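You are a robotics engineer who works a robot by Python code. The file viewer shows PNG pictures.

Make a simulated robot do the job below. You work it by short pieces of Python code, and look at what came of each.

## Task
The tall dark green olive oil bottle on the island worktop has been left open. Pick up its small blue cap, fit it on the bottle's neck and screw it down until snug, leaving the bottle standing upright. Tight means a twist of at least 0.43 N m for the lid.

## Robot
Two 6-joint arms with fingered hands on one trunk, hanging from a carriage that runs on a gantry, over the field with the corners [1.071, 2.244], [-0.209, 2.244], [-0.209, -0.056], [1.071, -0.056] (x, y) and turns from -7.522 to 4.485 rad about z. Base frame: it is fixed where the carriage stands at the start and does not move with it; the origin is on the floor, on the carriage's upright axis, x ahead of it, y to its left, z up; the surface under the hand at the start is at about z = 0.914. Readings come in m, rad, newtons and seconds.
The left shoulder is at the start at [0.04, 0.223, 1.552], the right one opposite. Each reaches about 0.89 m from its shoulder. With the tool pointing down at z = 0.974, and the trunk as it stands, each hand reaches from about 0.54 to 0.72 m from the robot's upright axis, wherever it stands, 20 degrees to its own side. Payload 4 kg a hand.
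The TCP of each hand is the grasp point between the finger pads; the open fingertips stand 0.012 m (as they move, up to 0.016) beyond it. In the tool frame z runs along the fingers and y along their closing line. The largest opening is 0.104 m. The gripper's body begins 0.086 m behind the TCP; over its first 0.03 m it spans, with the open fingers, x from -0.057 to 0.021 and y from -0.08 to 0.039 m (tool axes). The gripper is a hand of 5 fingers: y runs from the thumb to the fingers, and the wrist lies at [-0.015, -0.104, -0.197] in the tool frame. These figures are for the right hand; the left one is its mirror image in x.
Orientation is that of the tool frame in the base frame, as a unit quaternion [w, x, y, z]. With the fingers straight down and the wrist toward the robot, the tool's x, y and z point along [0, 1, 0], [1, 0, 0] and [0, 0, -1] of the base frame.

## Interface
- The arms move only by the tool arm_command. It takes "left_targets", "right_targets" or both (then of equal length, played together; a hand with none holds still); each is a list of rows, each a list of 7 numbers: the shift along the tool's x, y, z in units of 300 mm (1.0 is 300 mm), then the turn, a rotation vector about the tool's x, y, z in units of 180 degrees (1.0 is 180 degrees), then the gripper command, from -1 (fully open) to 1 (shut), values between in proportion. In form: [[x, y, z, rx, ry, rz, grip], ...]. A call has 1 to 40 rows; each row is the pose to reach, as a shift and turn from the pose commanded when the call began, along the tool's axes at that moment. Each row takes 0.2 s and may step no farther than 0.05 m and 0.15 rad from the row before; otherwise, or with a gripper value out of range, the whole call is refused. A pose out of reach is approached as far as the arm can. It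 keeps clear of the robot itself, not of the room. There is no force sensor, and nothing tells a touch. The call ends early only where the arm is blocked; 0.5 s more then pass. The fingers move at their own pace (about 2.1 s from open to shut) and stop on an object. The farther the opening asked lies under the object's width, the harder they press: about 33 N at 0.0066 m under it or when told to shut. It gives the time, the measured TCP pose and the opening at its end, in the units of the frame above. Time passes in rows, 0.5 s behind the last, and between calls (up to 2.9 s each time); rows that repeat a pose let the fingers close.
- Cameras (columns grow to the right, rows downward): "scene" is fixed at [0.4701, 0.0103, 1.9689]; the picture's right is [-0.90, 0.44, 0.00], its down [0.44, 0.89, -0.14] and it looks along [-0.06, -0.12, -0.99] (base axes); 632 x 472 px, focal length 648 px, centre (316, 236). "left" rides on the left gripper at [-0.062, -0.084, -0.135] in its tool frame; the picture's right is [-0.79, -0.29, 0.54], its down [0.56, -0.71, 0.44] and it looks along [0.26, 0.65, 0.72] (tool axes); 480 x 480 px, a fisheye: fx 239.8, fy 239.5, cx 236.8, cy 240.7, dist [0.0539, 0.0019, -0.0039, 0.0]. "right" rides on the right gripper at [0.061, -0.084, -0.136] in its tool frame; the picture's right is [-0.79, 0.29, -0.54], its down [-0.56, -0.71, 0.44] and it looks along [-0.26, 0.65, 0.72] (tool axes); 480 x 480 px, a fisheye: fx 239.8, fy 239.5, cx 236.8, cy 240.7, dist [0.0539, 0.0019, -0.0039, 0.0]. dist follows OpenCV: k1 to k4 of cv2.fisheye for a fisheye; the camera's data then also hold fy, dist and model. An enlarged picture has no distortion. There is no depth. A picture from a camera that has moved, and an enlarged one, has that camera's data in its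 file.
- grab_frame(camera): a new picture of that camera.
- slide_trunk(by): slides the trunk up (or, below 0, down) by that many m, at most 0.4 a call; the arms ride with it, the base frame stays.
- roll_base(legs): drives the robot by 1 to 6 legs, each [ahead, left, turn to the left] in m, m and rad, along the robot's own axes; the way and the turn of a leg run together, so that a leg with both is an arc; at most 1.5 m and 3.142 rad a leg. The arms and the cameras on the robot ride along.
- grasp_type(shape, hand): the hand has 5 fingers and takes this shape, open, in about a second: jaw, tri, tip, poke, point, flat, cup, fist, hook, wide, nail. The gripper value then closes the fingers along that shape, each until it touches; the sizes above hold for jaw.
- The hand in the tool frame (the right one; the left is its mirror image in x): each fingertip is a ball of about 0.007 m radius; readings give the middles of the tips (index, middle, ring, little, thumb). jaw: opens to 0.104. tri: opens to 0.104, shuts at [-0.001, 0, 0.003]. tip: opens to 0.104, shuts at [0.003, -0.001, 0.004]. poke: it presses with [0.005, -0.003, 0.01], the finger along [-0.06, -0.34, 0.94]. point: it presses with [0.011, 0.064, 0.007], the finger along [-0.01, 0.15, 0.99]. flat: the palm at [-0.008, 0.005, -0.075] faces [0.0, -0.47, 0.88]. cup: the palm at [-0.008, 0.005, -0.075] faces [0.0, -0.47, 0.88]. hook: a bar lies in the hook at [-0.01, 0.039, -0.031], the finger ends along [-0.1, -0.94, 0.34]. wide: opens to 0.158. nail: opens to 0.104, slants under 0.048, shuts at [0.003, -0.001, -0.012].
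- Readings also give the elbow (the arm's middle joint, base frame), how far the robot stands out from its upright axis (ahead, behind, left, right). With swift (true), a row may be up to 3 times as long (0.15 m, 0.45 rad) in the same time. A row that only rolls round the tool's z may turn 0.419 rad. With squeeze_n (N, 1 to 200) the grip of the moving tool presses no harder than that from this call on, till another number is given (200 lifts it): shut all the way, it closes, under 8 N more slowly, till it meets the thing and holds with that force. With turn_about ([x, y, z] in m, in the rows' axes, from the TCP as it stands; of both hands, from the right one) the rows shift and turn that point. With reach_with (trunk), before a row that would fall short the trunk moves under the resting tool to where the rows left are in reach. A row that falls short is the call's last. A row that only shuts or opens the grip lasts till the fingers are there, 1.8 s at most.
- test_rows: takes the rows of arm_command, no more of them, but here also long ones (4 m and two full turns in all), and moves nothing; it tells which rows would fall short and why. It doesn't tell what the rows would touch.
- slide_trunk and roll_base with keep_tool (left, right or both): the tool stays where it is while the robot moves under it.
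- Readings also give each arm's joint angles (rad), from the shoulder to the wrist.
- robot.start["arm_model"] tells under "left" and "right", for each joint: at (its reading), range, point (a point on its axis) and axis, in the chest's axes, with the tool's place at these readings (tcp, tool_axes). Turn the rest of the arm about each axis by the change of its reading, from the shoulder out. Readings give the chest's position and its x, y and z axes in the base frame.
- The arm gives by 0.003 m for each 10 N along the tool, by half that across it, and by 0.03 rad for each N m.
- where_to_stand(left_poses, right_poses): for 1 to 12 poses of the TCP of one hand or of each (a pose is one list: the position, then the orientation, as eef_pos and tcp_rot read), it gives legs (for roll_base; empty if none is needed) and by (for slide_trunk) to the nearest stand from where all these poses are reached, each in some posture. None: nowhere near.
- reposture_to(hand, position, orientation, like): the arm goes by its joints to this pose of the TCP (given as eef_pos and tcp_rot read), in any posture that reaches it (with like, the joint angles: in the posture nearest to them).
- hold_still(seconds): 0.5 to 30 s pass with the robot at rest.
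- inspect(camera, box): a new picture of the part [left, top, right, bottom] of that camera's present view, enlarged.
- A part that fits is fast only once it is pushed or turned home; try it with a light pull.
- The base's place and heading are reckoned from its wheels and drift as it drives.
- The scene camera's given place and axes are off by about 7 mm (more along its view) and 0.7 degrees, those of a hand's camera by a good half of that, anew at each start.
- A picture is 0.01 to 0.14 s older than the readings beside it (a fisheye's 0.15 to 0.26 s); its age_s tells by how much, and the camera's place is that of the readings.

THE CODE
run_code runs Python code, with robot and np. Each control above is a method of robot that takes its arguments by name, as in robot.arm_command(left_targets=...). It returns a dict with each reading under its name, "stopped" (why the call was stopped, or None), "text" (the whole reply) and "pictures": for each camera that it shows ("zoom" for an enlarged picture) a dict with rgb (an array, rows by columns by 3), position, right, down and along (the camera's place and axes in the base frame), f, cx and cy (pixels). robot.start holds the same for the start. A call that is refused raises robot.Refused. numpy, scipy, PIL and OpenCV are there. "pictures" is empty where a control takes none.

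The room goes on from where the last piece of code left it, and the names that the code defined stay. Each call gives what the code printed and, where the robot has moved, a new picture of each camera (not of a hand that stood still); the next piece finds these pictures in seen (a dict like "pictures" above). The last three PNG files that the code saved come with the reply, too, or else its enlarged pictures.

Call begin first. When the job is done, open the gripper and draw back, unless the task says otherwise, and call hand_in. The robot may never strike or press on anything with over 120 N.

Request:
begin()

```text
The code runs in /workdir/runs/start0.
time: 0.0
left_eef_pos: [0.5939, 0.186, 1.1309]
left_tcp_rot: [0.0, 0.707, 0.707, 0.0]
left_opening: 0.1037
left_shape: jaw
left_fingertips: [[-0.0112, 0.0587, 0.0027], [0.0098, 0.0592, 0.0042], [0.0306, 0.0597, -0.0006], [0.055, 0.0555, -0.018], [-0.0003, -0.06, 0.0013]]
left_joint angles: [0.37, -0.225, 0.0, 1.55, -0.227, -1.274, 0.005]
left_elbow: [0.1885, 0.1449, 1.2505]
right_eef_pos: [0.4702, -0.278, 1.3158]
right_tcp_rot: [0.0, 0.708, 0.707, 0.0]
right_opening: 0.1035
right_shape: jaw
right_fingertips: [[0.0114, 0.0581, 0.0029], [-0.0102, 0.0584, 0.0035], [-0.0306, 0.0591, 0.0], [-0.0546, 0.0547, -0.0184], [-0.0001, -0.0593, 0.0026]]
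right_joint angles: [-0.625, 2.391, 0.0, 2.353, 0.368, -0.592, 2.103]
right_elbow: [0.2116, -0.4586, 1.739]
trunk travel left (down, up): [-0.725, 0.075]
robot x, y, heading: [0.0008, -0.0011, 0.001]
stands out: [0.67, 0.094, 0.289, 0.538]
chest position: [-0.0006, -0.0, 1.5522]
chest axes: [[1.0, 0.0, 0.0], [0.0, 1.0, 0.0], [0.0, 0.0, 1.0]]
at 0 s; pictures: scene, right, left
```

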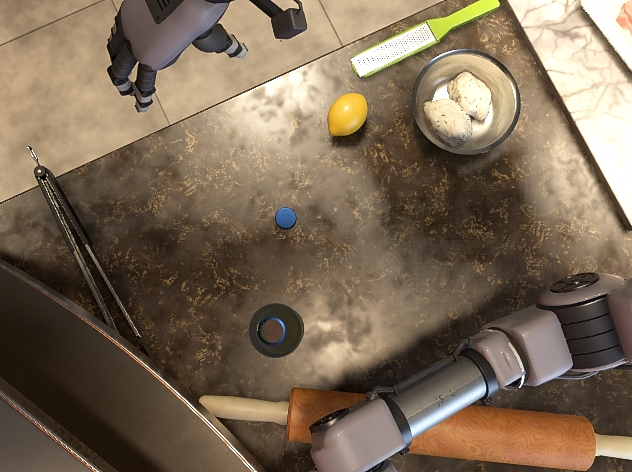

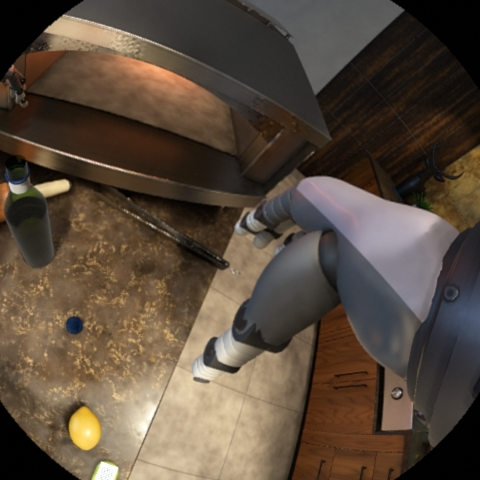

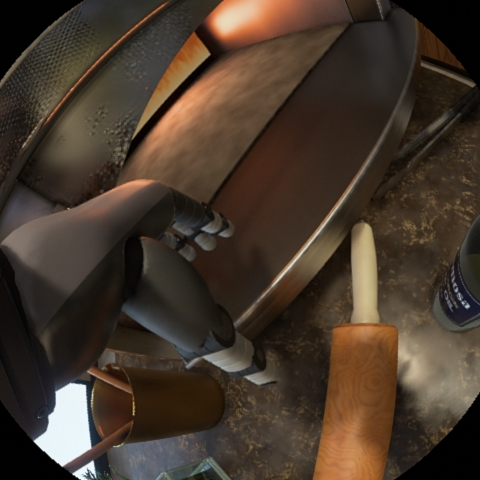

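```python
import json
s=robot.start
for k,v in s.items():
    if k not in('pictures','text'): print(k,v)
for c,p in s['pictures'].items():
    print(c,{k:v for k,v in p.items() if k!='rgb'})
z1=robot.inspect(camera='scene',box=[230,285,330,375])
z2=robot.inspect(camera='right',box=[0,140,140,350])
z3=robot.inspect(camera='scene',box=[246,180,326,260])
for z in (z1,z2,z3):
    print({k:v for k,v in z['pictures']['zoom'].items() if k!='rgb'}, z['pictures']['zoom']['rgb'].shape)
```

```text
stopped None
time 0.0
left_eef_pos [0.5939, 0.186, 1.1309]
left_tcp_rot [0.0, 0.707, 0.707, 0.0]
left_opening 0.1037
left_shape jaw
left_fingertips [[-0.0112, 0.0587, 0.0027], [0.0098, 0.0592, 0.0042], [0.0306, 0.0597, -0.0006], [0.055, 0.0555, -0.018], [-0.0003, -0.06, 0.0013]]
left_joint angles [0.37, -0.225, 0.0, 1.55, -0.227, -1.274, 0.005]
left_elbow [0.1885, 0.1449, 1.2505]
right_eef_pos [0.4702, -0.278, 1.3158]
right_tcp_rot [0.0, 0.708, 0.707, 0.0]
right_opening 0.1035
right_shape jaw
right_fingertips [[0.0114, 0.0581, 0.0029], [-0.0102, 0.0584, 0.0035], [-0.0306, 0.0591, 0.0], [-0.0546, 0.0547, -0.0184], [-0.0001, -0.0593, 0.0026]]
right_joint angles [-0.625, 2.391, 0.0, 2.353, 0.368, -0.592, 2.103]
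right_elbow [0.2116, -0.4586, 1.739]
trunk travel left (down, up) [-0.725, 0.075]
robot x, y, heading [0.0008, -0.0011, 0.001]
stands out [0.67, 0.094, 0.289, 0.538]
chest position [-0.0006, -0.0, 1.5522]
chest axes [[1.0, 0.0, 0.0], [0.0, 1.0, 0.0], [0.0, 0.0, 1.0]]
arm_model {'left': {'at': [0.36984, -0.22462, 0.0, 1.54968, -0.22602, -1.27426, 0.00524], 'range': [[-1.15192, 2.96706], [-0.40143, 2.56563], [0.0, 0.0], [0.03491, 2.51327], [-2.86234, 2.86234], [-2.00713, 2.00713], [-3.00197, 3.00197]], 'point': [[0.04, 0.1524, 0.0], [0.04, 0.223, 0.0], [0.0764, 0.2, -0.0938], [0.1895, 0.1463, -0.3019], [0.2924, 0.1391, -0.2958], [0.49, 0.2007, -0.2237], [0.5231, 0.2007, -0.2677]], 'axis': [[0.0, -1.0, 0.0], [0.9324, 0.0, 0.3614], [0.0, 0.0, 0.0], [-0.0805, -0.9749, 0.2077], [-0.9397, 0.0047, -0.3421], [-0.0039, -1.0, -0.003], [-0.6018, -0.0001, 0.7987]], 'slides': [False, False, False, False, False, False, False], 'tcp': [0.5944, 0.1857, -0.421], 'tool_axes': [[-0.0002, 1.0, -0.0001], [1.0, 0.0002, 0.0], [0.0, -0.0001, -1.0]]}, 'right': {'at': [-0.62535, 2.39058, 0.0, 2.35305, 0.36861, -0.59132, 2.1033], 'range': [[-1.15192, 2.96706], [-0.40143, 2.56563], [0.0, 0.0], [0.03491, 2.51327], [-2.86234, 2.86234], [-2.00713, 2.00713], [-3.00197, 3.00197]], 'point': [[0.04, -0.1523, 0.0], [0.04, -0.223, 0.0], [0.0842, -0.2934, 0.0612], [0.2118, -0.4578, 0.1863], [0.2653, -0.4249, 0.1042], [0.3658, -0.2921, -0.0383], [0.3989, -0.2921, -0.0822]], 'axis': [[0.0, -1.0, 0.0], [-0.8108, 0.0, 0.5854], [0.0, 0.0, 0.0], [0.3994, 0.731, 0.5532], [0.2735, 0.4809, -0.833], [0.6879, 0.5075, 0.5189], [0.6019, 0.0007, -0.7986]], 'slides': [False, False, False, False, False, False, False], 'tcp': [0.4703, -0.277, -0.2355], 'tool_axes': [[-0.0003, 1.0, 0.0006], [1.0, 0.0003, 0.0001], [0.0001, 0.0006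, -1.0]]}}
scene {'position': array([0.4701, 0.0103, 1.9689]), 'right': array([-0.8974,  0.4413,  0.    ]), 'down': array([ 0.4372,  0.8891, -0.1355]), 'along': array([-0.0598, -0.1216, -0.9908]), 'f': 648.4, 'cx': 316.0, 'cy': 236.0, 'age_s': 0.057}
right {'position': array([ 0.3863, -0.2162,  1.4524]), 'right': array([ 0.2892, -0.7883,  0.5431]), 'down': array([-0.7046, -0.5593, -0.4366]), 'along': array([ 0.6479, -0.2564, -0.7172]), 'f': 239.8, 'cx': 236.8, 'cy': 240.7, 'fy': 239.5, 'dist': array([ 0.0539,  0.0019, -0.0039,  0.    ]), 'model': 'fisheye', 'age_s': 0.207}
left {'position': array([0.5105, 0.1239, 1.2664]), 'right': array([-0.2889, -0.7892, -0.5421]), 'down': array([-0.7058,  0.5581, -0.4363]), 'along': array([ 0.6468,  0.2565, -0.7182]), 'f': 239.8, 'cx': 236.8, 'cy': 240.7, 'fy': 239.5, 'dist': array([ 0.0539,  0.0019, -0.0039,  0.    ]), 'model': 'fisheye', 'age_s': 0.195}
{'position': array([0.4701, 0.0103, 1.9689]), 'right': array([-0.8974,  0.4413,  0.    ]), 'down': array([ 0.4372,  0.8891, -0.1355]), 'along': array([-0.0598, -0.1216, -0.9908]), 'f': 3400.5, 'cx': 504.8, 'cy': -257.0, 'age_s': 0.057} (472, 632, 3)
{'position': array([ 0.3863, -0.2162,  1.4524]), 'right': array([ 0.2892, -0.7883,  0.5431]), 'down': array([-0.7046, -0.5593, -0.4366]), 'along': array([ 0.6479, -0.2564, -0.7172]), 'f': 359.1, 'cx': 588.0, 'cy': 228.2, 'age_s': 0.207} (480, 480, 3)
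{'position': array([0.4701, 0.0103, 1.9689]), 'right': array([-0.8974,  0.4413,  0.    ]), 'down': array([ 0.4372,  0.8891, -0.1355]), 'along': array([-0.0598, -0.1216, -0.9908]), 'f': 3825.6, 'cx': 493.0, 'cy': 330.4, 'age_s': 0.057} (472, 632, 3)
at 0 s; pictures: 002_zoom.png, 003_zoom.png, 004_zoom.png
```

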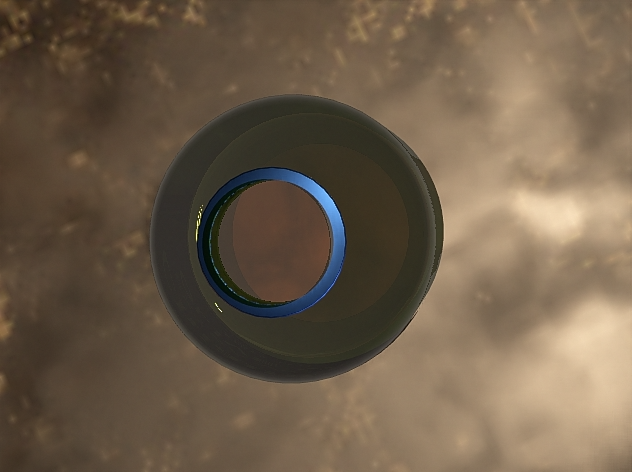

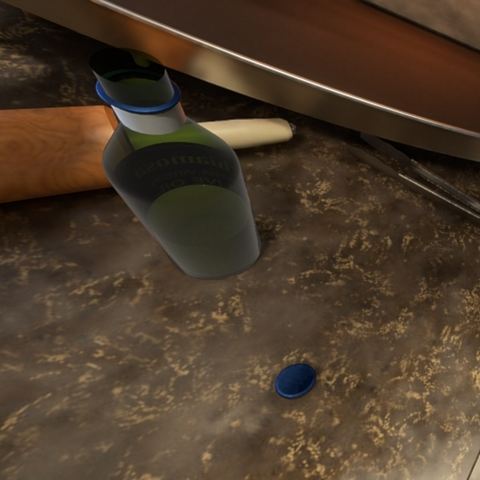

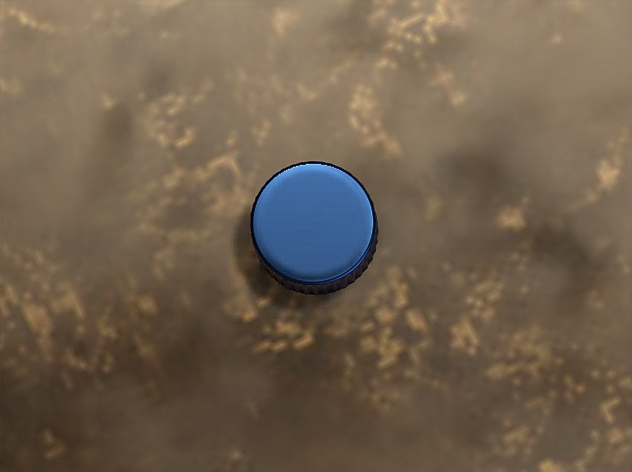

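```python
import cv2
from PIL import Image
from scipy.spatial.transform import Rotation as Rot
np.set_printoptions(precision=4,suppress=True,linewidth=160)
def camR(p): return np.array([p['right'],p['down'],p['along']],float).T
def ray(p,u,v):
    if p.get('model')=='fisheye':
        K=np.array([[p['f'],0,p['cx']],[0,p['fy'],p['cy']],[0,0,1]])
        x=(u-p['cx'])/p['f'];y=(v-p['cy'])/p['fy'];td=np.hypot(x,y);t=td;k=p['dist']
        for i in range(30):
            t=td/(1+k[0]*t**2+k[1]*t**4+k[2]*t**6+k[3]*t**8)
        d=np.array([x/td*np.sin(t),y/td*np.sin(t),np.cos(t)]) if td>1e-9 else np.array([0,0,1.])
    else:
        d=np.array([(u-p['cx'])/p['f'],(v-p['cy'])/p['f'],1])
    d=camR(p)@d
    return np.array(p['position'],float),d/np.linalg.norm(d)
def proj(p,X):
    X=np.atleast_2d(X)
    c=(X-np.array(p['position']))@np.linalg.inv(camR(p)).T
    if p.get('model')=='fisheye':
        r=np.hypot(c[:,0],c[:,1]);t=np.arctan2(r,c[:,2]);k=p['dist']
        td=t*(1+k[0]*t**2+k[1]*t**4+k[2]*t**6+k[3]*t**8)
        return np.c_[p['cx']+p['f']*td*c[:,0]/r,p['cy']+p['fy']*td*c[:,1]/r]
    return np.c_[p['cx']+p['f']*c[:,0]/c[:,2],p['cy']+p['f']*c[:,1]/c[:,2]]
def atz(p,u,v,z):
    o,d=ray(p,u,v);return o+d*(z-o[2])/d[2]
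def tri(rs):
    A=np.zeros((3,3));b=np.zeros(3)
    for o,d in rs:
        M=np.eye(3)-np.outer(d,d);A+=M;b+=M@o
    X=np.linalg.solve(A,b)
    return X,[round(float(np.linalg.norm(np.cross(X-o,d))),4) for o,d in rs]
Z1,Z2,Z3=[z['pictures']['zoom'] for z in (z1,z2,z3)]
print('cap top',tri([ray(Z3,313,222),ray(Z2,295,379)]))
print('ring',tri([ray(Z1,271,242),ray(Z2,138,93)]))
print('mouth',tri([ray(Z1,264,242),ray(Z2,128,64)]))
S=s['pictures']['scene']
print('cap at .93',atz(Z3,313,222,.93), 'diam',126/3825.6*1.04)
print('bottle base',atz(Z2,220,250,.914))
for n,(u,v) in dict(lemon=(347,114),bowl=(467,102),pin1=(200,404),pin2=(632,450),tongs1=(40,172),tongs2=(140,340),edge1=(0,203),edge2=(345,47),oven1=(0,260),oven2=(150,360),oven3=(260,470)).items():
    print(n,atz(S,u,v,.93))
z4=robot.inspect(camera='left',box=[380,180,480,340])
z5=robot.inspect(camera='right',box=[0,145,60,215])
z6=robot.inspect(camera='right',box=[55,305,95,345])
```

```text
cap top (array([ 0.4345, -0.1611,  0.9481]), [0.005, 0.005])
ring (array([ 0.517 , -0.0041,  1.1718]), [0.0058, 0.0058])
mouth (array([ 0.5177, -0.0046,  1.1958]), [0.0049, 0.0049])
cap at .93 [ 0.4386 -0.1661  0.93  ] diam 0.0342534504391468
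bottle base [ 0.5141 -0.0019  0.914 ]
lemon [ 0.271  -0.2779  0.93  ]
bowl [ 0.0826 -0.2083  0.93  ]
pin1 [0.6868 0.0405 0.93  ]
pin2 [0.1161 0.3985 0.93  ]
tongs1 [ 0.7667 -0.4119  0.93  ]
tongs2 [ 0.7306 -0.0911  0.93  ]
edge1 [ 0.8453 -0.393   0.93  ]
edge2 [ 0.2218 -0.384   0.93  ]
oven1 [ 0.8809 -0.3066  0.93  ]
oven2 [ 0.7292 -0.0557  0.93  ]
oven3 [0.6455 0.1713 0.93  ]
at 0 s; pictures: 005_zoom.png, 006_zoom.png, 007_zoom.png
```

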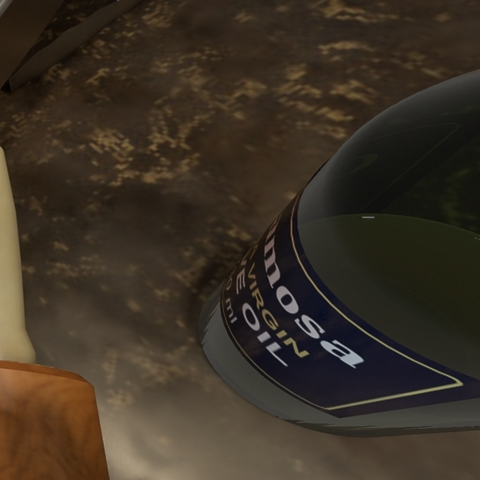

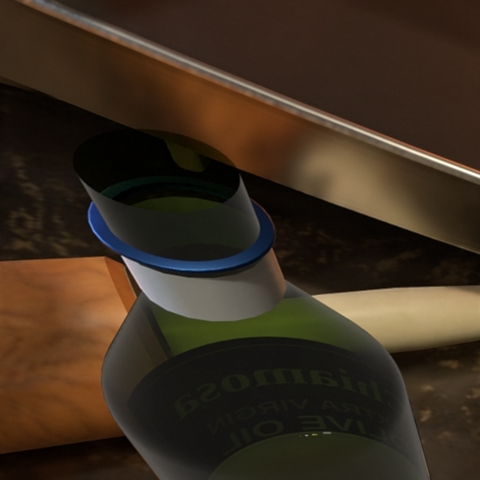

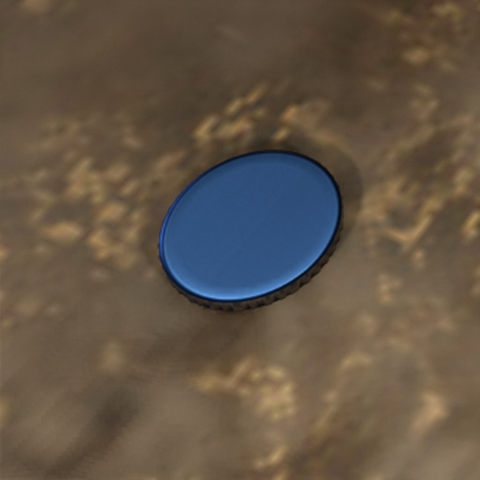

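```python
from scipy.optimize import least_squares
AM=s['arm_model']
def q2R(q): return Rot.from_quat([q[1],q[2],q[3],q[0]]).as_matrix()
def R2q(R):
    x,y,z,w=Rot.from_matrix(R).as_quat();return [float(w),float(x),float(y),float(z)]
def fk(h,q,chest=np.array([0,0,1.5522]),CR=np.eye(3),pts=False):
    m=AM[h];R=np.eye(3);t=np.zeros(3);P=[]
    for i in range(7):
        a=np.array(m['axis'][i]);p=np.array(m['point'][i])
        P.append(chest+CR@(R@p+t))
        if np.linalg.norm(a)<.5: continue
        Ri=Rot.from_rotvec(a/np.linalg.norm(a)*(q[i]-m['at'][i])).as_matrix()
        t=R@(p-Ri@p)+t;R=R@Ri
    T=chest+CR@(R@np.array(m['tcp'])+t);TR=CR@R@np.array(m['tool_axes']).T
    return (T,TR,np.array(P)) if pts else (T,TR)
IDX=[0,1,3,4,5,6]
def ik(h,P,R,q0,**kw):
    rg=np.array(AM[h]['range'])[IDX]
    def f(x):
        q=np.zeros(7);q[IDX]=x;T,TR=fk(h,q,**kw)
        return np.r_[T-P,0.3*Rot.from_matrix(R.T@TR).as_rotvec()]
    x0=np.clip(np.array(q0)[IDX],rg[:,0]+1e-3,rg[:,1]-1e-3)
    r=least_squares(f,x0,bounds=(rg[:,0],rg[:,1]),max_nfev=60)
    q=np.zeros(7);q[IDX]=r.x
    return q,np.linalg.norm(r.fun)
def ikall(h,P,R,n=12,**kw):
    rg=np.array(AM[h]['range']);out=[];g=np.random.default_rng(0)
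    for i in range(n):
        q,e=ik(h,P,R,g.uniform(rg[:,0],rg[:,1]),**kw)
        if e<1e-3 and not any(np.abs(q-o).max()<.05 for o in out): out.append(q)
    return out
def Rz(a): return Rot.from_rotvec([0,0,a]).as_matrix()
RD=np.array([[0,1,0],[1,0,0],[0,0,-1.]]).T
def Rdown(deg): return Rz(np.radians(deg))@RD
def Rside(deg,pitch=0): # left hand, z heading deg, x down, pitched down
    R=np.array([[0,0,-1],[0,1,0],[1,0,0.]]).T
    return Rz(np.radians(deg))@Rot.from_rotvec([0,np.radians(pitch),0]).as_matrix()@R
import time
t0=time.time()
for a in range(-90,181,30):
    for q in ikall('right',np.array([.515,-.003,1.195]),Rdown(a),n=8):
        print('neck',a,q,fk('right',q,pts=True)[2][3])
for a in range(-30,121,30):
    for q in ikall('right',np.array([.437,-.163,.928]),Rdown(a),n=8):
        print('cap',a,q,fk('right',q,pts=True)[2][3])
for a in (-30,-50,-70,-90):
  for pt in (0,20):
    for q in ikall('left',np.array([.515,-.003,1.05]),Rside(a,pt),n=8):
        print('hold',a,pt,q,fk('left',q,pts=True)[2][3],fk('left',q,pts=True)[2][5])
print(time.time()-t0)
```

```text
neck 60 [ 0.3997 -0.194   0.      1.6294 -2.7858  1.6594  2.2379] [ 0.1993 -0.1567  1.2529]
neck 90 [ 0.5534 -0.1537  0.      1.3623 -2.6097  1.8262  1.811 ] [ 0.2445 -0.1704  1.2787]
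neck 120 [ 0.7199 -0.1699  0.      1.0644 -2.6264  2.0071  1.3479] [ 0.2864 -0.1649  1.3171]
cap -30 [-0.0799 -0.337   0.      1.2897 -0.8961 -0.7519  0.9307] [ 0.0442 -0.1093  1.226 ]
cap 30 [-0.0432  0.1371  0.      1.3386 -2.5329  0.7847  2.3386] [ 0.0555 -0.2701  1.2103]
cap 60 [ 0.0889  0.1717  0.      1.1423 -2.2796  1.0383  1.7229] [ 0.1002 -0.2819  1.2171]
cap 90 [ 0.2686  0.1654  0.      0.9092 -2.3059  1.33    1.2499] [ 0.1592 -0.2797  1.2329]
cap 120 [ 0.4669  0.1247  0.      0.642  -2.5115  1.5399  0.8088] [ 0.2207 -0.2659  1.2609]
hold -30 20 [-0.1335 -0.3792  0.      1.1678 -2.5947 -0.3719 -2.6426] [0.0274 0.0955 1.2313] [0.2978 0.0018 1.1034]
hold -50 0 [-0.0204 -0.3794  0.      0.9532 -0.4004  0.5886  1.5204] [0.0637 0.0955 1.232 ] [0.3082 0.081  1.035 ]
hold -70 0 [ 0.0823 -0.2147  0.      0.8097 -0.8621  0.75    2.0266] [0.0978 0.1496 1.2196] [0.3494 0.1467 1.035 ]
hold -70 20 [-0.0247 -0.1994  0.      1.1246 -1.469   0.4575  2.4357] [0.0619 0.1548 1.2142] [0.3517 0.1403 1.1034]
hold -90 0 [ 0.3045 -0.0934  0.      0.4903 -1.1096  1.0535  2.2116] [0.1716 0.1909 1.2344] [0.4106 0.1943 1.035 ]
hold -90 20 [ 0.152  -0.0699  0.      0.9372 -1.5776  0.8087  2.5227] [0.1219 0.1989 1.2174] [0.4105 0.1875 1.1034]
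26.146283626556396
at 0 s; pictures: none, as the robot has not moved
```

```python
def rotm(a,t):
    x,y,z=a;c=np.cos(t);s_=np.sin(t);C=1-c
    return np.array([[c+x*x*C,x*y*C-z*s_,x*z*C+y*s_],[y*x*C+z*s_,c+y*y*C,y*z*C-x*s_],[z*x*C-y*s_,z*y*C+x*s_,c+z*z*C]])
MD={}
for h in ('left','right'):
    m=AM[h];ax=np.array(m['axis'])[IDX];ax/=np.linalg.norm(ax,axis=1)[:,None]
    U,_,Vt=np.linalg.svd(np.array(m['tool_axes']).T)
    MD[h]=dict(ax=ax,pt=np.array(m['point'])[IDX],at=np.array(m['at'])[IDX],rg=np.array(m['range'])[IDX],tcp=np.array(m['tcp']),TR=U@Vt)
def fk6(h,x):
    m=MD[h];R=np.eye(3);t=np.zeros(3);P=np.zeros((6,3));A=np.zeros((6,3))
    for i in range(6):
        P[i]=R@m['pt'][i]+t;A[i]=R@m['ax'][i]
        R=R@rotm(m['ax'][i],x[i]-m['at'][i]);t=P[i]-R@m['pt'][i]
    return R@m['tcp']+t,R@m['TR'],P,A
def ik6(h,Pc,Rc,x0,it=30):
    rg=MD[h]['rg'];x=np.array(x0,float)
    for k in range(it):
        T,TR,P,A=fk6(h,x)
        w=cv2.Rodrigues(Rc@TR.T)[0].ravel()
        e=np.r_[Pc-T,.3*w];n=np.linalg.norm(e)
        if n<1e-4: break
        J=np.r_[np.cross(A,T-P).T,.3*A.T]
        dx=np.linalg.solve(J.T@J+(1e-5+.02*n*n)*np.eye(6),J.T@e)
        mx=np.abs(dx).max()
        if mx>.5: dx*=.5/mx
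        x=np.clip(x+dx,rg[:,0],rg[:,1])
    return x,n
def toC(st,P,R):
    x,y,hd,z=st;C=Rz(hd);return C.T@(np.array(P)-np.array([x,y,z])),C.T@R
def ikall6(h,st,P,R,n=12):
    Pc,Rc=toC(st,P,R);rg=MD[h]['rg'];out=[];g=np.random.default_rng(1)
    for i in range(n):
        x,e=ik6(h,Pc,Rc,g.uniform(rg[:,0],rg[:,1]))
        if e<2e-4 and not any(np.abs(x-o).max()<.05 for o in out): out.append(x)
    return out
def rollrange(h,st,P,a0,x0,mar=.05):
    rg=MD[h]['rg'];res=[]
    for sg in (-1,1):
        x=x0.copy();a=a0
        while abs(a-a0)<360:
            xn,e=ik6(h,*toC(st,P,Rdown(a+sg*6)),x,it=10)
            if e>2e-4 or np.abs(xn-x).max()>.45 or (np.minimum(xn-rg[:,0],rg[:,1]-xn)).min()<mar: break
            x=xn;a+=sg*6
        res.append(a)
    return res
NECK=np.array([.515,-.003,1.195])
t0=time.time()
for st in [(0,0,0,1.552),(0,0,0,1.62),(-.08,0,0,1.552),(-.08,0,0,1.62),(0,.1,0,1.62),(0.08,.1,0,1.62),(0.1,.2,0,1.62),(0,0,.3,1.62),(0,0,.3,1.5),(0,0,0,1.45),(-.08,0,0.2,1.45)]:
    out=set()
    for a in (-60,0,45,90,150):
        for x in ikall6('right',st,NECK,Rdown(a),n=8):
            r=rollrange('right',st,NECK,a,x)
            out.add((r[0],r[1],a,tuple(np.round(x,2).tolist())))
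    print(st)
    for o in sorted(out,key=lambda o:o[0]-o[1])[:4]: print('   ',o)
print(time.time()-t0)
```

```text
(0, 0, 0, 1.552)
    (60, 108, 90, (0.55, -0.15, 1.36, -2.61, 1.83, 1.81))
(0, 0, 0, 1.62)
    (60, 150, 150, (0.89, -0.2, 0.55, -2.84, 1.95, 0.75))
    (60, 144, 90, (0.5, -0.14, 1.23, -2.62, 1.67, 1.71))
    (90, 90, 90, (0.48, -0.4, 1.41, 0.29, -1.8, -1.31))
(-0.08, 0, 0, 1.552)
    (54, 120, 90, (0.82, -0.12, 0.89, -2.58, 1.64, 1.72))
    (84, 120, 90, (0.8, -0.33, 1.12, 0.41, -1.77, -1.23))
(-0.08, 0, 0, 1.62)
    (45, 105, 45, (0.51, -0.17, 1.25, -2.86, 1.28, 2.39))
    (54, 108, 90, (0.8, -0.11, 0.71, -2.57, 1.47, 1.6))
    (72, 108, 90, (0.78, -0.3, 0.94, 0.42, -1.6, -1.33))
(0, 0.1, 0, 1.62)
    (33, 117, 45, (0.26, 0.06, 1.64, -2.64, 1.42, 2.4))
    (36, 120, 90, (0.48, 0.07, 1.26, -2.42, 1.73, 1.66))
    (36, 96, 90, (0.46, -0.16, 1.52, 0.53, -1.9, -1.3))
    (39, 93, 45, (0.26, -0.3, 1.77, 0.15, -1.56, -0.74))
(0.08, 0.1, 0, 1.62)
    (33, 105, 45, (0.05, 0.08, 1.92, -2.63, 1.47, 2.45))
    (36, 102, 90, (0.26, 0.09, 1.6, -2.38, 1.8, 1.75))
(0.1, 0.2, 0, 1.62)
    (0, 90, 90, (0.17, 0.15, 1.96, 0.88, -1.97, -1.17))
    (3, 87, 45, (-0.03, 0.04, 2.17, 0.48, -1.63, -0.62))
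    (0, 84, 0, (-0.12, -0.34, 2.16, -0.25, -1.37, -0.19))
    (24, 108, 90, (0.2, 0.38, 1.61, -2.1, 1.75, 1.72))
(0, 0, 0.3, 1.62)
    (36, 126, 90, (0.32, 0.22, 1.49, -2.31, 1.6, 1.94))
    (39, 129, 45, (0.14, 0.18, 1.82, -2.68, 1.36, 2.73))
    (30, 108, 90, (0.31, -0.05, 1.77, 0.59, -1.81, -1.04))
    (33, 105, 45, (0.14, -0.25, 1.93, 0.06, -1.49, -0.51))
(0, 0, 0.3, 1.5)
    (42, 102, 90, (0.48, 0.25, 1.67, -2.24, 1.84, 2.17))
    (45, 99, 45, (0.33, 0.22, 2.0, -2.64, 1.71, 2.88))
    (45, 57, 45, (0.33, -0.31, 2.1, -0.02, -1.86, -0.48))
(0, 0, 0, 1.45)
(-0.08, 0, 0.2, 1.45)
    (42, 102, 90, (0.81, 0.11, 1.26, -2.38, 1.88, 2.01))
    (39, 99, 45, (0.64, 0.08, 1.67, -2.72, 1.73, 2.72))
    (39, 69, 45, (0.63, -0.29, 1.77, 0.05, -1.84, -0.45))
8.653597831726074
at 0 s; pictures: none, as the robot has not moved
```

```python
P0=s['pictures']
def big(img,k=2): return cv2.resize(np.ascontiguousarray(img),None,fx=k,fy=k,interpolation=cv2.INTER_CUBIC)
ledge=[(2,260),(75,305),(150,364),(205,410),(255,468)]
hood=[(2,390),(45,425),(90,468)]
cols={1.0:(255,0,0),1.05:(0,255,0),1.1:(0,128,255),1.15:(255,255,0),1.2:(255,0,255),1.25:(0,255,255),1.3:(255,255,255)}
for c in ('left','right'):
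    im=big(P0[c]['rgb'])
    for z,col in cols.items():
        for L in (ledge,hood):
            if (L is ledge)!=(z<=1.1): continue
            pp=proj(P0[c],np.array([atz(S,u,v,z) for u,v in L]))*2
            cv2.polylines(im,[pp.astype(np.int32)],False,col,1)
    Image.fromarray(im).save(f'ov_{c}.png')
Image.fromarray(big(S['rgb'])).save('ov_s.png')
for z in cols: print(z,[atz(S,u,v,z)[:2].round(3).tolist() for u,v in (ledge if z<=1.1 else hood)])
```

```text
1.0 [[0.85, -0.284], [0.779, -0.174], [0.714, -0.046], [0.669, 0.049], [0.639, 0.155]]
1.05 [[0.831, -0.269], [0.763, -0.164], [0.702, -0.043], [0.659, 0.047], [0.63, 0.147]]
1.1 [[0.811, -0.254], [0.747, -0.155], [0.689, -0.04], [0.649, 0.045], [0.621, 0.14]]
1.15 [[0.853, -0.089], [0.822, -0.027], [0.793, 0.044]]
1.2 [[0.83, -0.083], [0.8, -0.025], [0.773, 0.042]]
1.25 [[0.806, -0.077], [0.779, -0.022], [0.753, 0.04]]
1.3 [[0.783, -0.071], [0.758, -0.02], [0.734, 0.038]]
at 0 s; pictures: ov_left.png, ov_right.png, ov_s.png
```

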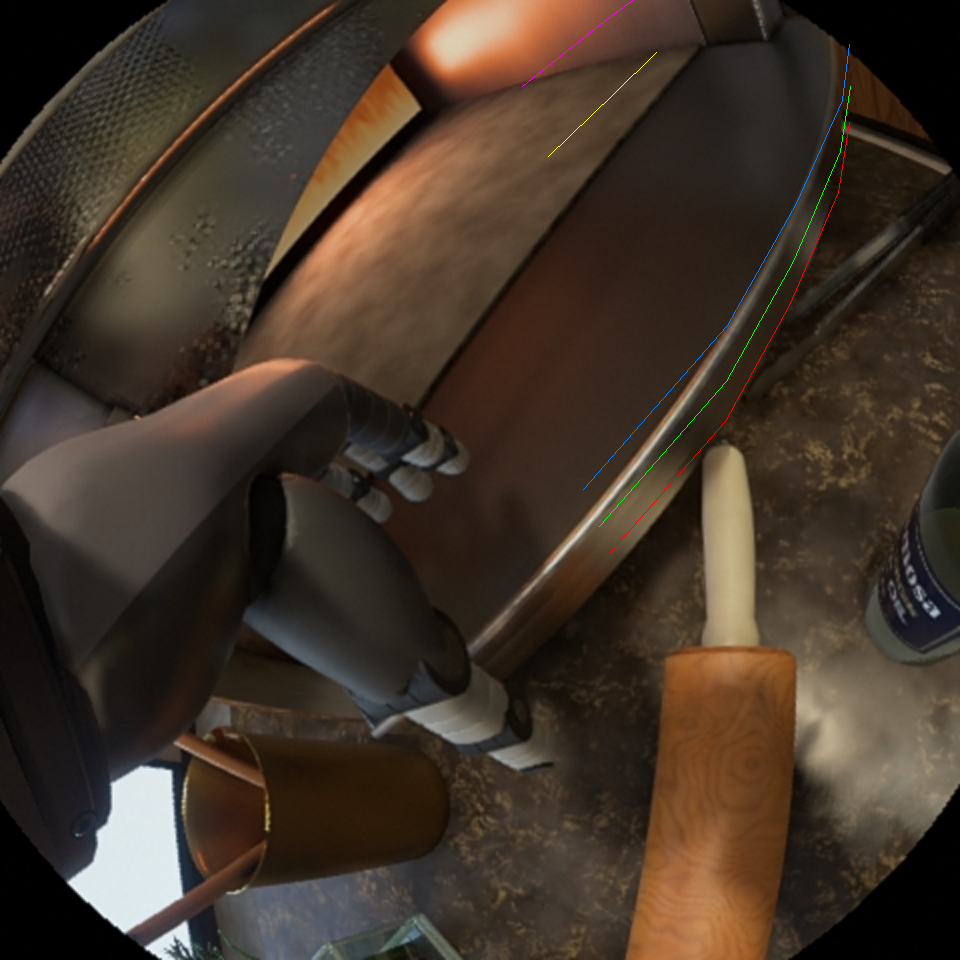

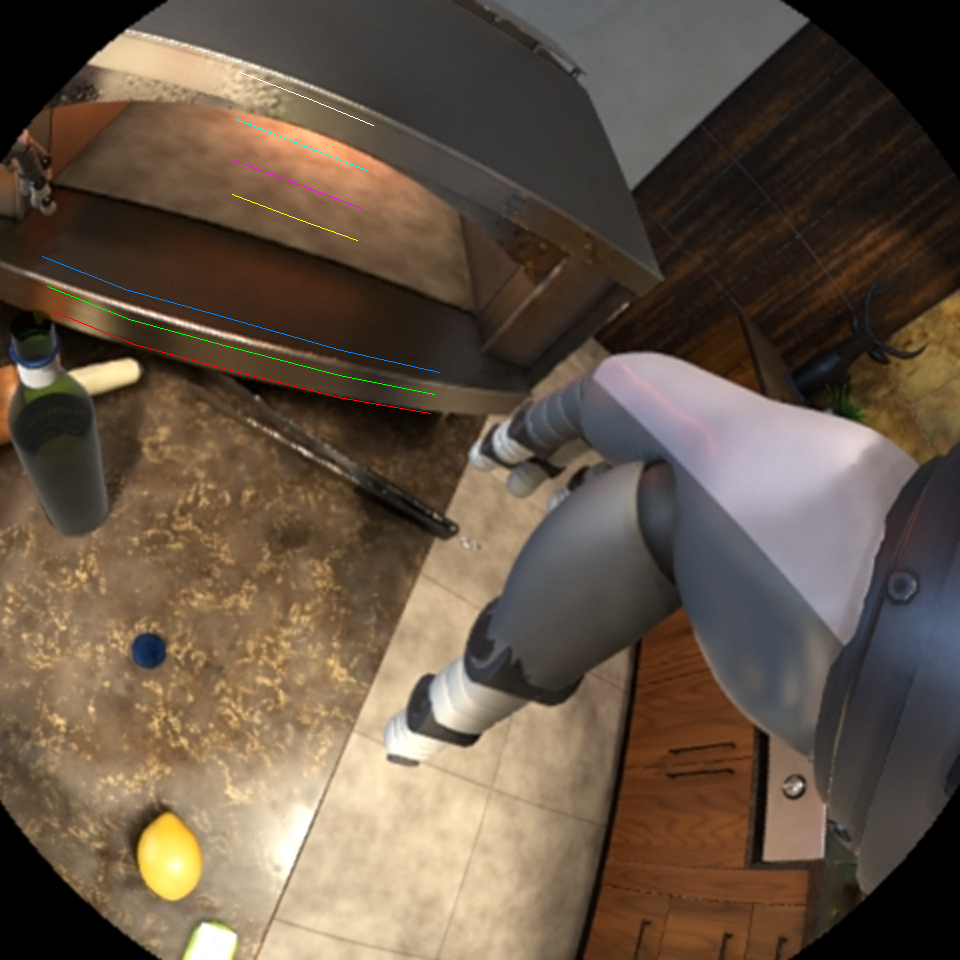

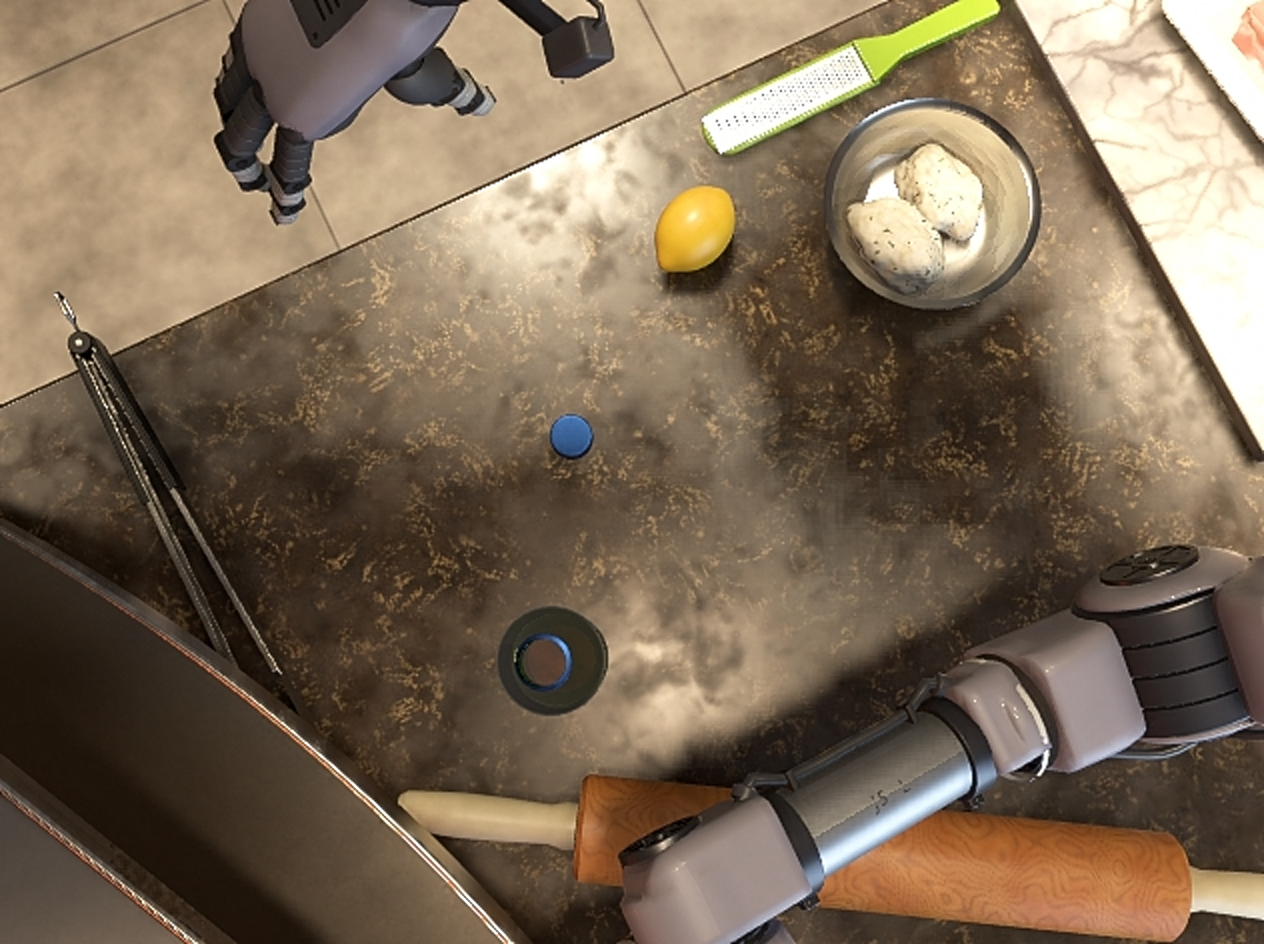

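```python
CAP=np.array([.437,-.163,.93])
def margin(h,x):
    rg=MD[h]['rg'];return float(np.minimum(x-rg[:,0],rg[:,1]-x).min())
res=[];t0=time.time()
for x_ in (-.1,-.05,0,.05):
  for y_ in (0,):
    for hd in (0.1,.2,.3,.45):
      for z_ in (1.60,):
        st=(x_,y_,hd,z_)
        best=None
        a=75+np.degrees(hd)/2
        for seed in ([.4,.1,1.4,-2.5,1.6,1.9],[.3,-.1,1.7,.4,-1.7,-1.0]):
            x,e=ik6('right',*toC(st,NECK,Rdown(a)),seed)
            if e<2e-4:
                r=rollrange('right',st,NECK,a,x,mar=.08)
                print(st,np.round(r),round(r[1]-r[0]),x.round(2))
        L=[]
        for a in (-30,-40,-50,-60,-70):
          for pt in (0,15):
            xs=[ik6('left',*toC(st,[.515,-.003,1.06],Rside(a,pt)),sd) for sd in ([0,-.2,.9,-.8,.6,1.8],[0,-.2,.9,2,-.6,-1.2])]
            ms=[round(margin('left',x),2) for x,e in xs if e<2e-4]
            if ms: L.append((a,pt,max(ms)))
        print('      L',L)
print(time.time()-t0)
print([atz(S,u,v,.95).round(3).tolist() for u,v in [(292,388),(288,440),(593,420),(200,400),(290,402)]])
```

```text
(-0.1, 0, 0.1, 1.6) [ 48. 114.] 66 [ 0.71 -0.01  0.95 -2.53  1.46  1.88]
(-0.1, 0, 0.1, 1.6) [ 48. 114.] 66 [ 0.69 -0.22  1.18  0.41 -1.59 -1.07]
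      L [(-50, 15, 0.19), (-60, 15, 0.2)]
(-0.1, 0, 0.2, 1.6) [ 45. 123.] 78 [ 0.65  0.11  1.05 -2.44  1.49  1.9 ]
(-0.1, 0, 0.2, 1.6) [ 27. 129.] 102 [ 0.63 -0.1   1.31  0.5  -1.65 -1.04]
      L []
(-0.1, 0, 0.3, 1.6) [ 36. 144.] 108 [ 0.59  0.23  1.13 -2.34  1.51  1.91]
(-0.1, 0, 0.3, 1.6) [ -0. 120.] 120 [ 0.57  0.03  1.42  0.61 -1.68 -1.  ]
      L []
(-0.1, 0, 0.45, 1.6) [ 40. 136.] 96 [ 0.48  0.43  1.23 -2.15  1.5   1.94]
(-0.1, 0, 0.45, 1.6) [-80. 118.] 198 [ 0.45  0.25  1.58  0.82 -1.67 -0.92]
      L []
(-0.05, 0, 0.1, 1.6) [ 54. 144.] 90 [ 0.54 -0.02  1.24 -2.55  1.56  1.95]
(-0.05, 0, 0.1, 1.6) [ 66. 114.] 48 [ 0.53 -0.27  1.45  0.35 -1.7  -1.05]
      L [(-50, 15, 0.12), (-60, 15, 0.14), (-70, 15, 0.19)]
(-0.05, 0, 0.2, 1.6) [ 45. 135.] 90 [ 0.5   0.1   1.31 -2.44  1.57  1.98]
(-0.05, 0, 0.2, 1.6) [ 45. 105.] 60 [ 0.48 -0.15  1.55  0.46 -1.74 -1.01]
      L [(-50, 15, 0.07), (-60, 15, 0.09), (-70, 15, 0.13)]
(-0.05, 0, 0.3, 1.6) [ 36. 126.] 90 [ 0.44  0.23  1.37 -2.33  1.56  2.01]
(-0.05, 0, 0.3, 1.6) [ 24. 102.] 78 [ 0.42 -0.01  1.66  0.59 -1.75 -0.95]
      L [(-40, 15, 0.01), (-50, 15, 0.03), (-60, 15, 0.04), (-70, 15, 0.1)]
(-0.05, 0, 0.45, 1.6) [ 46. 130.] 84 [ 0.33  0.45  1.45 -2.13  1.5   2.05]
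(-0.05, 0, 0.45, 1.6) [-32. 112.] 144 [ 0.31  0.24  1.79  0.81 -1.7  -0.84]
      L []
(0, 0, 0.1, 1.6) [ 54. 120.] 66 [ 0.4  -0.03  1.48 -2.56  1.63  2.  ]
(0, 0, 0.1, 1.6) [78. 96.] 18 [ 0.39 -0.34  1.66  0.28 -1.79 -1.07]
      L [(-50, 0, 0.2), (-50, 15, 0.07), (-60, 0, 0.24), (-60, 15, 0.1), (-70, 0, 0.27), (-70, 15, 0.16)]
(0, 0, 0.2, 1.6) [ 45. 117.] 72 [ 0.36  0.1   1.53 -2.45  1.62  2.04]
(0, 0, 0.2, 1.6) [57. 93.] 36 [ 0.35 -0.21  1.76  0.4  -1.81 -1.01]
      L [(-40, 15, 0.05), (-50, 0, 0.16), (-50, 15, 0.01), (-60, 0, 0.19), (-60, 15, 0.05), (-70, 0, 0.22), (-70, 15, 0.1)]
(0, 0, 0.3, 1.6) [ 42. 120.] 78 [ 0.31  0.23  1.58 -2.32  1.59  2.09]
(0, 0, 0.3, 1.6) [42. 96.] 54 [ 0.3  -0.06  1.85  0.54 -1.81 -0.93]
      L [(-70, 15, 0.05)]
(0, 0, 0.45, 1.6) [ 52. 124.] 72 [ 0.2   0.46  1.64 -2.12  1.5   2.15]
(0, 0, 0.45, 1.6) [ 10. 106.] 96 [ 0.18  0.21  1.98  0.78 -1.73 -0.78]
      L []
(0.05, 0, 0.1, 1.6) [ 54. 108.] 54 [ 0.26 -0.05  1.68 -2.58  1.69  2.03]
      L [(-40, 15, 0.09), (-50, 0, 0.19), (-50, 15, 0.04), (-60, 0, 0.23), (-60, 15, 0.08), (-70, 0, 0.26), (-70, 15, 0.14)]
(0.05, 0, 0.2, 1.6) [ 51. 111.] 60 [ 0.23  0.08  1.72 -2.46  1.66  2.09]
(0.05, 0, 0.2, 1.6) [75. 87.] 12 [ 0.22 -0.29  1.93  0.32 -1.88 -1.04]
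      L [(-40, 0, 0.09), (-40, 15, 0.01), (-50, 0, 0.14), (-60, 0, 0.17), (-60, 15, 0.03), (-70, 0, 0.2), (-70, 15, 0.1)]
(0.05, 0, 0.3, 1.6) [ 42. 114.] 72 [ 0.18  0.23  1.76 -2.33  1.61  2.15]
(0.05, 0, 0.3, 1.6) [54. 90.] 36 [ 0.17 -0.14  2.02  0.47 -1.87 -0.94]
      L [(-40, 0, 0.07), (-50, 0, 0.09), (-60, 0, 0.12), (-70, 0, 0.15), (-70, 15, 0.05)]
(0.05, 0, 0.45, 1.6) [ 58. 124.] 66 [ 0.08  0.47  1.82 -2.13  1.48  2.23]
(0.05, 0, 0.45, 1.6) [ 34. 106.] 72 [ 0.06  0.15  2.14  0.72 -1.77 -0.76]
      L [(-40, 0, 0.01), (-50, 0, 0.03), (-60, 0, 0.05), (-70, 0, 0.08)]
6.348699569702148
[[0.546, 0.081, 0.95], [0.585, 0.147, 0.95], [0.154, 0.326, 0.95], [0.68, 0.034, 0.95], [0.558, 0.098, 0.95]]
at 0 s; pictures: none, as the robot has not moved
```

```python
for n,(u,v) in dict(cup=(205,398),glass=(195,470)).items(): print(n,atz(P0['left'],u,v,.914))
last=dict(s);LOG=[]
CMD={h:[np.array(s[h+'_eef_pos']),q2R(s[h+'_tcp_rot'])] for h in ('left','right')}
GR={'left':-1.,'right':-1.}
def upd(r):
    global last
    last=dict(last,**{k:v for k,v in r.items() if k not in('pictures',)});LOG.append({k:v for k,v in r.items() if k not in('pictures','text')});return r
def meas(h): return np.array(last[h+'_eef_pos']),q2R(last[h+'_tcp_rot'])
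def sync(*hs):
    for h in hs or ('left','right'): CMD[h]=list(meas(h))
def stance():
    c=last['chest position'];a=last['chest axes'][0];return (c[0],c[1],np.arctan2(a[1],a[0]),c[2])
def show(*hs):
    print('t',last['time'],'stopped',last['stopped'],'chest',last['chest position'])
    for h in hs or ('left','right'):
        P,R=meas(h);e=Rot.from_matrix(R@CMD[h][1].T).as_rotvec()
        print(h,P,'dP mm',((P-CMD[h][0])*1000).round(1),'dR',e.round(4),'open',last[h+'_opening'],'q',last[h+'_joint angles'])
def interp(P0_,R0,P1,R1,dp=.03,da=.1,nmin=1):
    w=Rot.from_matrix(R0.T@R1).as_rotvec()
    n=max(nmin,int(np.ceil(max(np.linalg.norm(P1-P0_)/dp,np.linalg.norm(w)/da))))
    return [(P0_+(P1-P0_)*k/n,R0@Rot.from_rotvec(w*k/n).as_matrix()) for k in range(1,n+1)]
def mkrows(h,poses,g=None):
    P,R=CMD[h];g=GR[h] if g is None else g
    gs=g if hasattr(g,'__len__') else [g]*len(poses)
    return [[*map(float,R.T@(p-P)/.3),*map(float,Rot.from_matrix(R.T@r).as_rotvec()/np.pi),float(gg)] for (p,r),gg in zip(poses,gs)]
def path(h,wps,dp=.03,da=.1):
    out=[];P,R=CMD[h]
    for p,r in wps:
        p=P if p is None else np.array(p,float);r=R if r is None else r
        out+=interp(P,R,p,r,dp,da);P,R=p,r
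    return out
def check(h,poses,verbose=True):
    x=np.array(last[h+'_joint angles'])[IDX];st=stance();worst=9;jump=0;emax=0
    for p,r in poses:
        xn,e=ik6(h,*toC(st,p,r),x);worst=min(worst,margin(h,xn));jump=max(jump,np.abs(xn-x).max());emax=max(emax,e);x=xn
    if verbose: print('check',h,'n',len(poses),'margin %.2f jump %.2f err %.4f'%(worst,jump,emax),x.round(2),'elbow',(Rz(st[2])@fk6(h,x)[2][2]+np.array([st[0],st[1],st[3]])).round(3))
    return emax<1e-3
def run(h,poses,g=None,**kw):
    r=None
    for i in range(0,len(poses),40):
        ch=poses[i:i+40];gg=g[i:i+40] if hasattr(g,'__len__') else g
        rows=mkrows(h,ch,gg)
        r=upd(robot.arm_command(**{h+'_targets':rows},**kw))
        GR[h]=rows[-1][6]
        if r['stopped']:
            print('STOPPED',r['stopped']);print(r['text']);sync(h);return r
        CMD[h]=[ch[-1][0].copy(),ch[-1][1].copy()]
    return r
def move(h,P=None,R=None,g=None,dp=.03,da=.1,**kw):
    ps=path(h,[(P,R)],dp,da)
    if not check(h,ps): raise Exception('unreachable')
    return run(h,ps,g,**kw)
ps=path('left',[([.50,.20,1.16],None)])
check('left',ps)
r=run('left',ps);show();print(r['text'])
```

```text
cup [0.5688 0.415  0.914 ]
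glass [0.4451 0.4822 0.914 ]
check left n 4 margin 0.12 jump 0.11 err 0.0000 [ 0.16 -0.28  1.96 -0.25 -1.46 -0.11] elbow [0.121 0.128 1.23 ]
t 0.5 stopped None chest [-0.0007, -0.0, 1.5522]
left [0.5902 0.1862 1.1329] dP mm [ 90.2 -13.8 -27.1] dR [0. 0. 0.] open 0.1037 q [0.361, -0.227, 0.0, 1.566, -0.227, -1.281, 0.002]
right [ 0.4701 -0.278   1.3158] dP mm [-0.1  0.   0. ] dR [0. 0. 0.] open 0.1035 q [-0.625, 2.391, 0.0, 2.353, 0.368, -0.592, 2.103]
time: 0.5
left_eef_pos: [0.5902, 0.1862, 1.1329]
left_tcp_rot: [0.0, 0.707, 0.707, 0.0]
left_opening: 0.1037
left_shape: jaw
left_fingertips: [[-0.0112, 0.0587, 0.0027], [0.0098, 0.0592, 0.0042], [0.0306, 0.0597, -0.0006], [0.055, 0.0555, -0.018], [-0.0003, -0.06, 0.0013]]
left_joint angles: [0.361, -0.227, 0.0, 1.566, -0.227, -1.281, 0.002]
left_elbow: [0.186, 0.1461, 1.2503]
left hand out of reach, approached as far as the arm can: row 1 (row 1: the arm would meet the robot's body; short by 0.022 m and 0.0 rad)
right_eef_pos: [0.4701, -0.278, 1.3158]
right_tcp_rot: [0.0, 0.708, 0.707, 0.0]
right_opening: 0.1035
right_shape: jaw
right_fingertips: [[0.0114, 0.0581, 0.0029], [-0.0102, 0.0584, 0.0035], [-0.0306, 0.0591, 0.0], [-0.0546, 0.0547, -0.0184], [-0.0001, -0.0593, 0.0026]]
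right_joint angles: [-0.625, 2.391, 0.0, 2.353, 0.368, -0.592, 2.103]
right_elbow: [0.2116, -0.4586, 1.739]
left joints allow a turn about the tool's z of: [2.094, 0.0]
trunk travel left (down, up): [-0.725, 0.075]
robot x, y, heading: [0.0008, -0.0011, 0.001]
stands out: [0.667, 0.094, 0.29, 0.538]
chest position: [-0.0007, -0.0, 1.5522]
chest axes: [[1.0, 0.0, -0.0001], [0.0, 1.0, 0.0], [0.0001, 0.0, 1.0]]
at 0 s; pictures: scene, left
```

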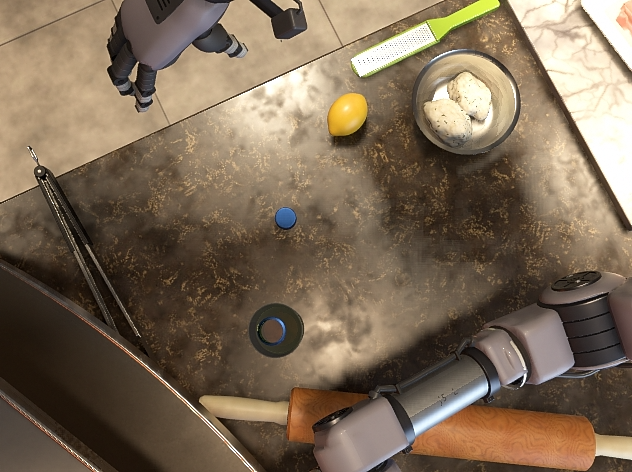

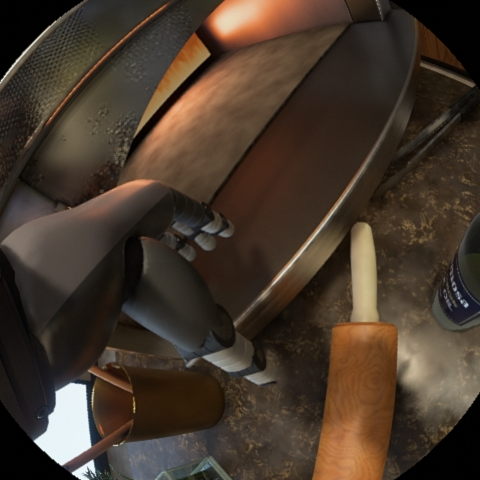

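```python
sync()
def run(h,poses,g=None,**kw):
    r=None
    for i in range(0,len(poses),40):
        ch=poses[i:i+40];gg=g[i:i+40] if hasattr(g,'__len__') else g
        rows=mkrows(h,ch,gg)
        r=upd(robot.arm_command(**{h+'_targets':rows},**kw))
        GR[h]=rows[-1][6]
        if r['stopped'] or 'out of reach' in r['text'] or 'short' in r['text']:
            print('STOPPED',r['stopped']);print(r['text']);sync(h);raise Exception('stopped/short')
        CMD[h]=[ch[-1][0].copy(),ch[-1][1].copy()]
    return r
def fkw(h,x,st=None):
    st=st or stance();T,TR,P,A=fk6(h,x);C=Rz(st[2]);o=np.array([st[0],st[1],st[3]])
    return C@T+o,C@TR
def jpath(h,xs,step=.08):
    x=np.array(last[h+'_joint angles'])[IDX];out=[];J=[]
    for xn in xs:
        xn=np.array(xn,float);n=max(1,int(np.ceil(np.abs(xn-x).max()/step)))
        for k in range(1,n+1): J.append(x+(xn-x)*k/n);out.append(fkw(h,J[-1]))
        x=xn
    return out,J
ps,J=jpath('left',[[.36,0.1,1.2,-.227,-1.0,0],[0,0.1,1.2,-.227,-1.0,0],[0,-.39,1.2,-.227,-1.0,0]],step=.04)
print(len(ps))
r=robot.test_rows(left_targets=mkrows('left',ps));print(r['text']);print([k for k in r])
for i,j in enumerate(J): print(i+1,j.round(2))
```

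```text
32
left hand would fall short: row 28, 29, 30, 31, 32 (row 28: the arm would meet the robot's body; short by 0.017 m and 0.017 rad; no clear posture reaches the last pose from here; it does with the tool turned by [-0.175, -0.157, 0.105] rad about the base axes; with reach_with the robot looks for a place from which the rows are in reach)
left fingertips at the last pose, as now bent (base frame): [[0.413, 0.026, 0.852], [0.416, 0.046, 0.847], [0.419, 0.067, 0.847], [0.425, 0.094, 0.861], [0.309, 0.054, 0.898]]
['stopped', 'text', 'left hand would fall short', 'left fingertips at the last pose, as now bent (base frame)', 'pictures']
1 [ 0.36 -0.19  1.53 -0.23 -1.25  0.  ]
2 [ 0.36 -0.16  1.49 -0.23 -1.22  0.  ]
3 [ 0.36 -0.13  1.46 -0.23 -1.2   0.  ]
4 [ 0.36 -0.1   1.42 -0.23 -1.17  0.  ]
5 [ 0.36 -0.06  1.38 -0.23 -1.14  0.  ]
6 [ 0.36 -0.03  1.35 -0.23 -1.11  0.  ]
7 [ 0.36  0.    1.31 -0.23 -1.08  0.  ]
8 [ 0.36  0.03  1.27 -0.23 -1.06  0.  ]
9 [ 0.36  0.07  1.24 -0.23 -1.03  0.  ]
10 [ 0.36  0.1   1.2  -0.23 -1.    0.  ]
11 [ 0.32  0.1   1.2  -0.23 -1.    0.  ]
12 [ 0.28  0.1   1.2  -0.23 -1.    0.  ]
13 [ 0.24  0.1   1.2  -0.23 -1.    0.  ]
14 [ 0.2   0.1   1.2  -0.23 -1.    0.  ]
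15 [ 0.16  0.1   1.2  -0.23 -1.    0.  ]
16 [ 0.12  0.1   1.2  -0.23 -1.    0.  ]
17 [ 0.08  0.1   1.2  -0.23 -1.    0.  ]
18 [ 0.04  0.1   1.2  -0.23 -1.    0.  ]
19 [ 0.    0.1   1.2  -0.23 -1.    0.  ]
20 [ 0.    0.06  1.2  -0.23 -1.    0.  ]
21 [ 0.    0.02  1.2  -0.23 -1.    0.  ]
22 [ 0.   -0.01  1.2  -0.23 -1.    0.  ]
23 [ 0.   -0.05  1.2  -0.23 -1.    0.  ]
24 [ 0.   -0.09  1.2  -0.23 -1.    0.  ]
25 [ 0.   -0.13  1.2  -0.23 -1.    0.  ]
26 [ 0.   -0.16  1.2  -0.23 -1.    0.  ]
27 [ 0.   -0.2   1.2  -0.23 -1.    0.  ]
28 [ 0.   -0.24  1.2  -0.23 -1.    0.  ]
29 [ 0.   -0.28  1.2  -0.23 -1.    0.  ]
30 [ 0.   -0.31  1.2  -0.23 -1.    0.  ]
31 [ 0.   -0.35  1.2  -0.23 -1.    0.  ]
32 [ 0.   -0.39  1.2  -0.23 -1.    0.  ]
at 0 s; pictures: scene
```

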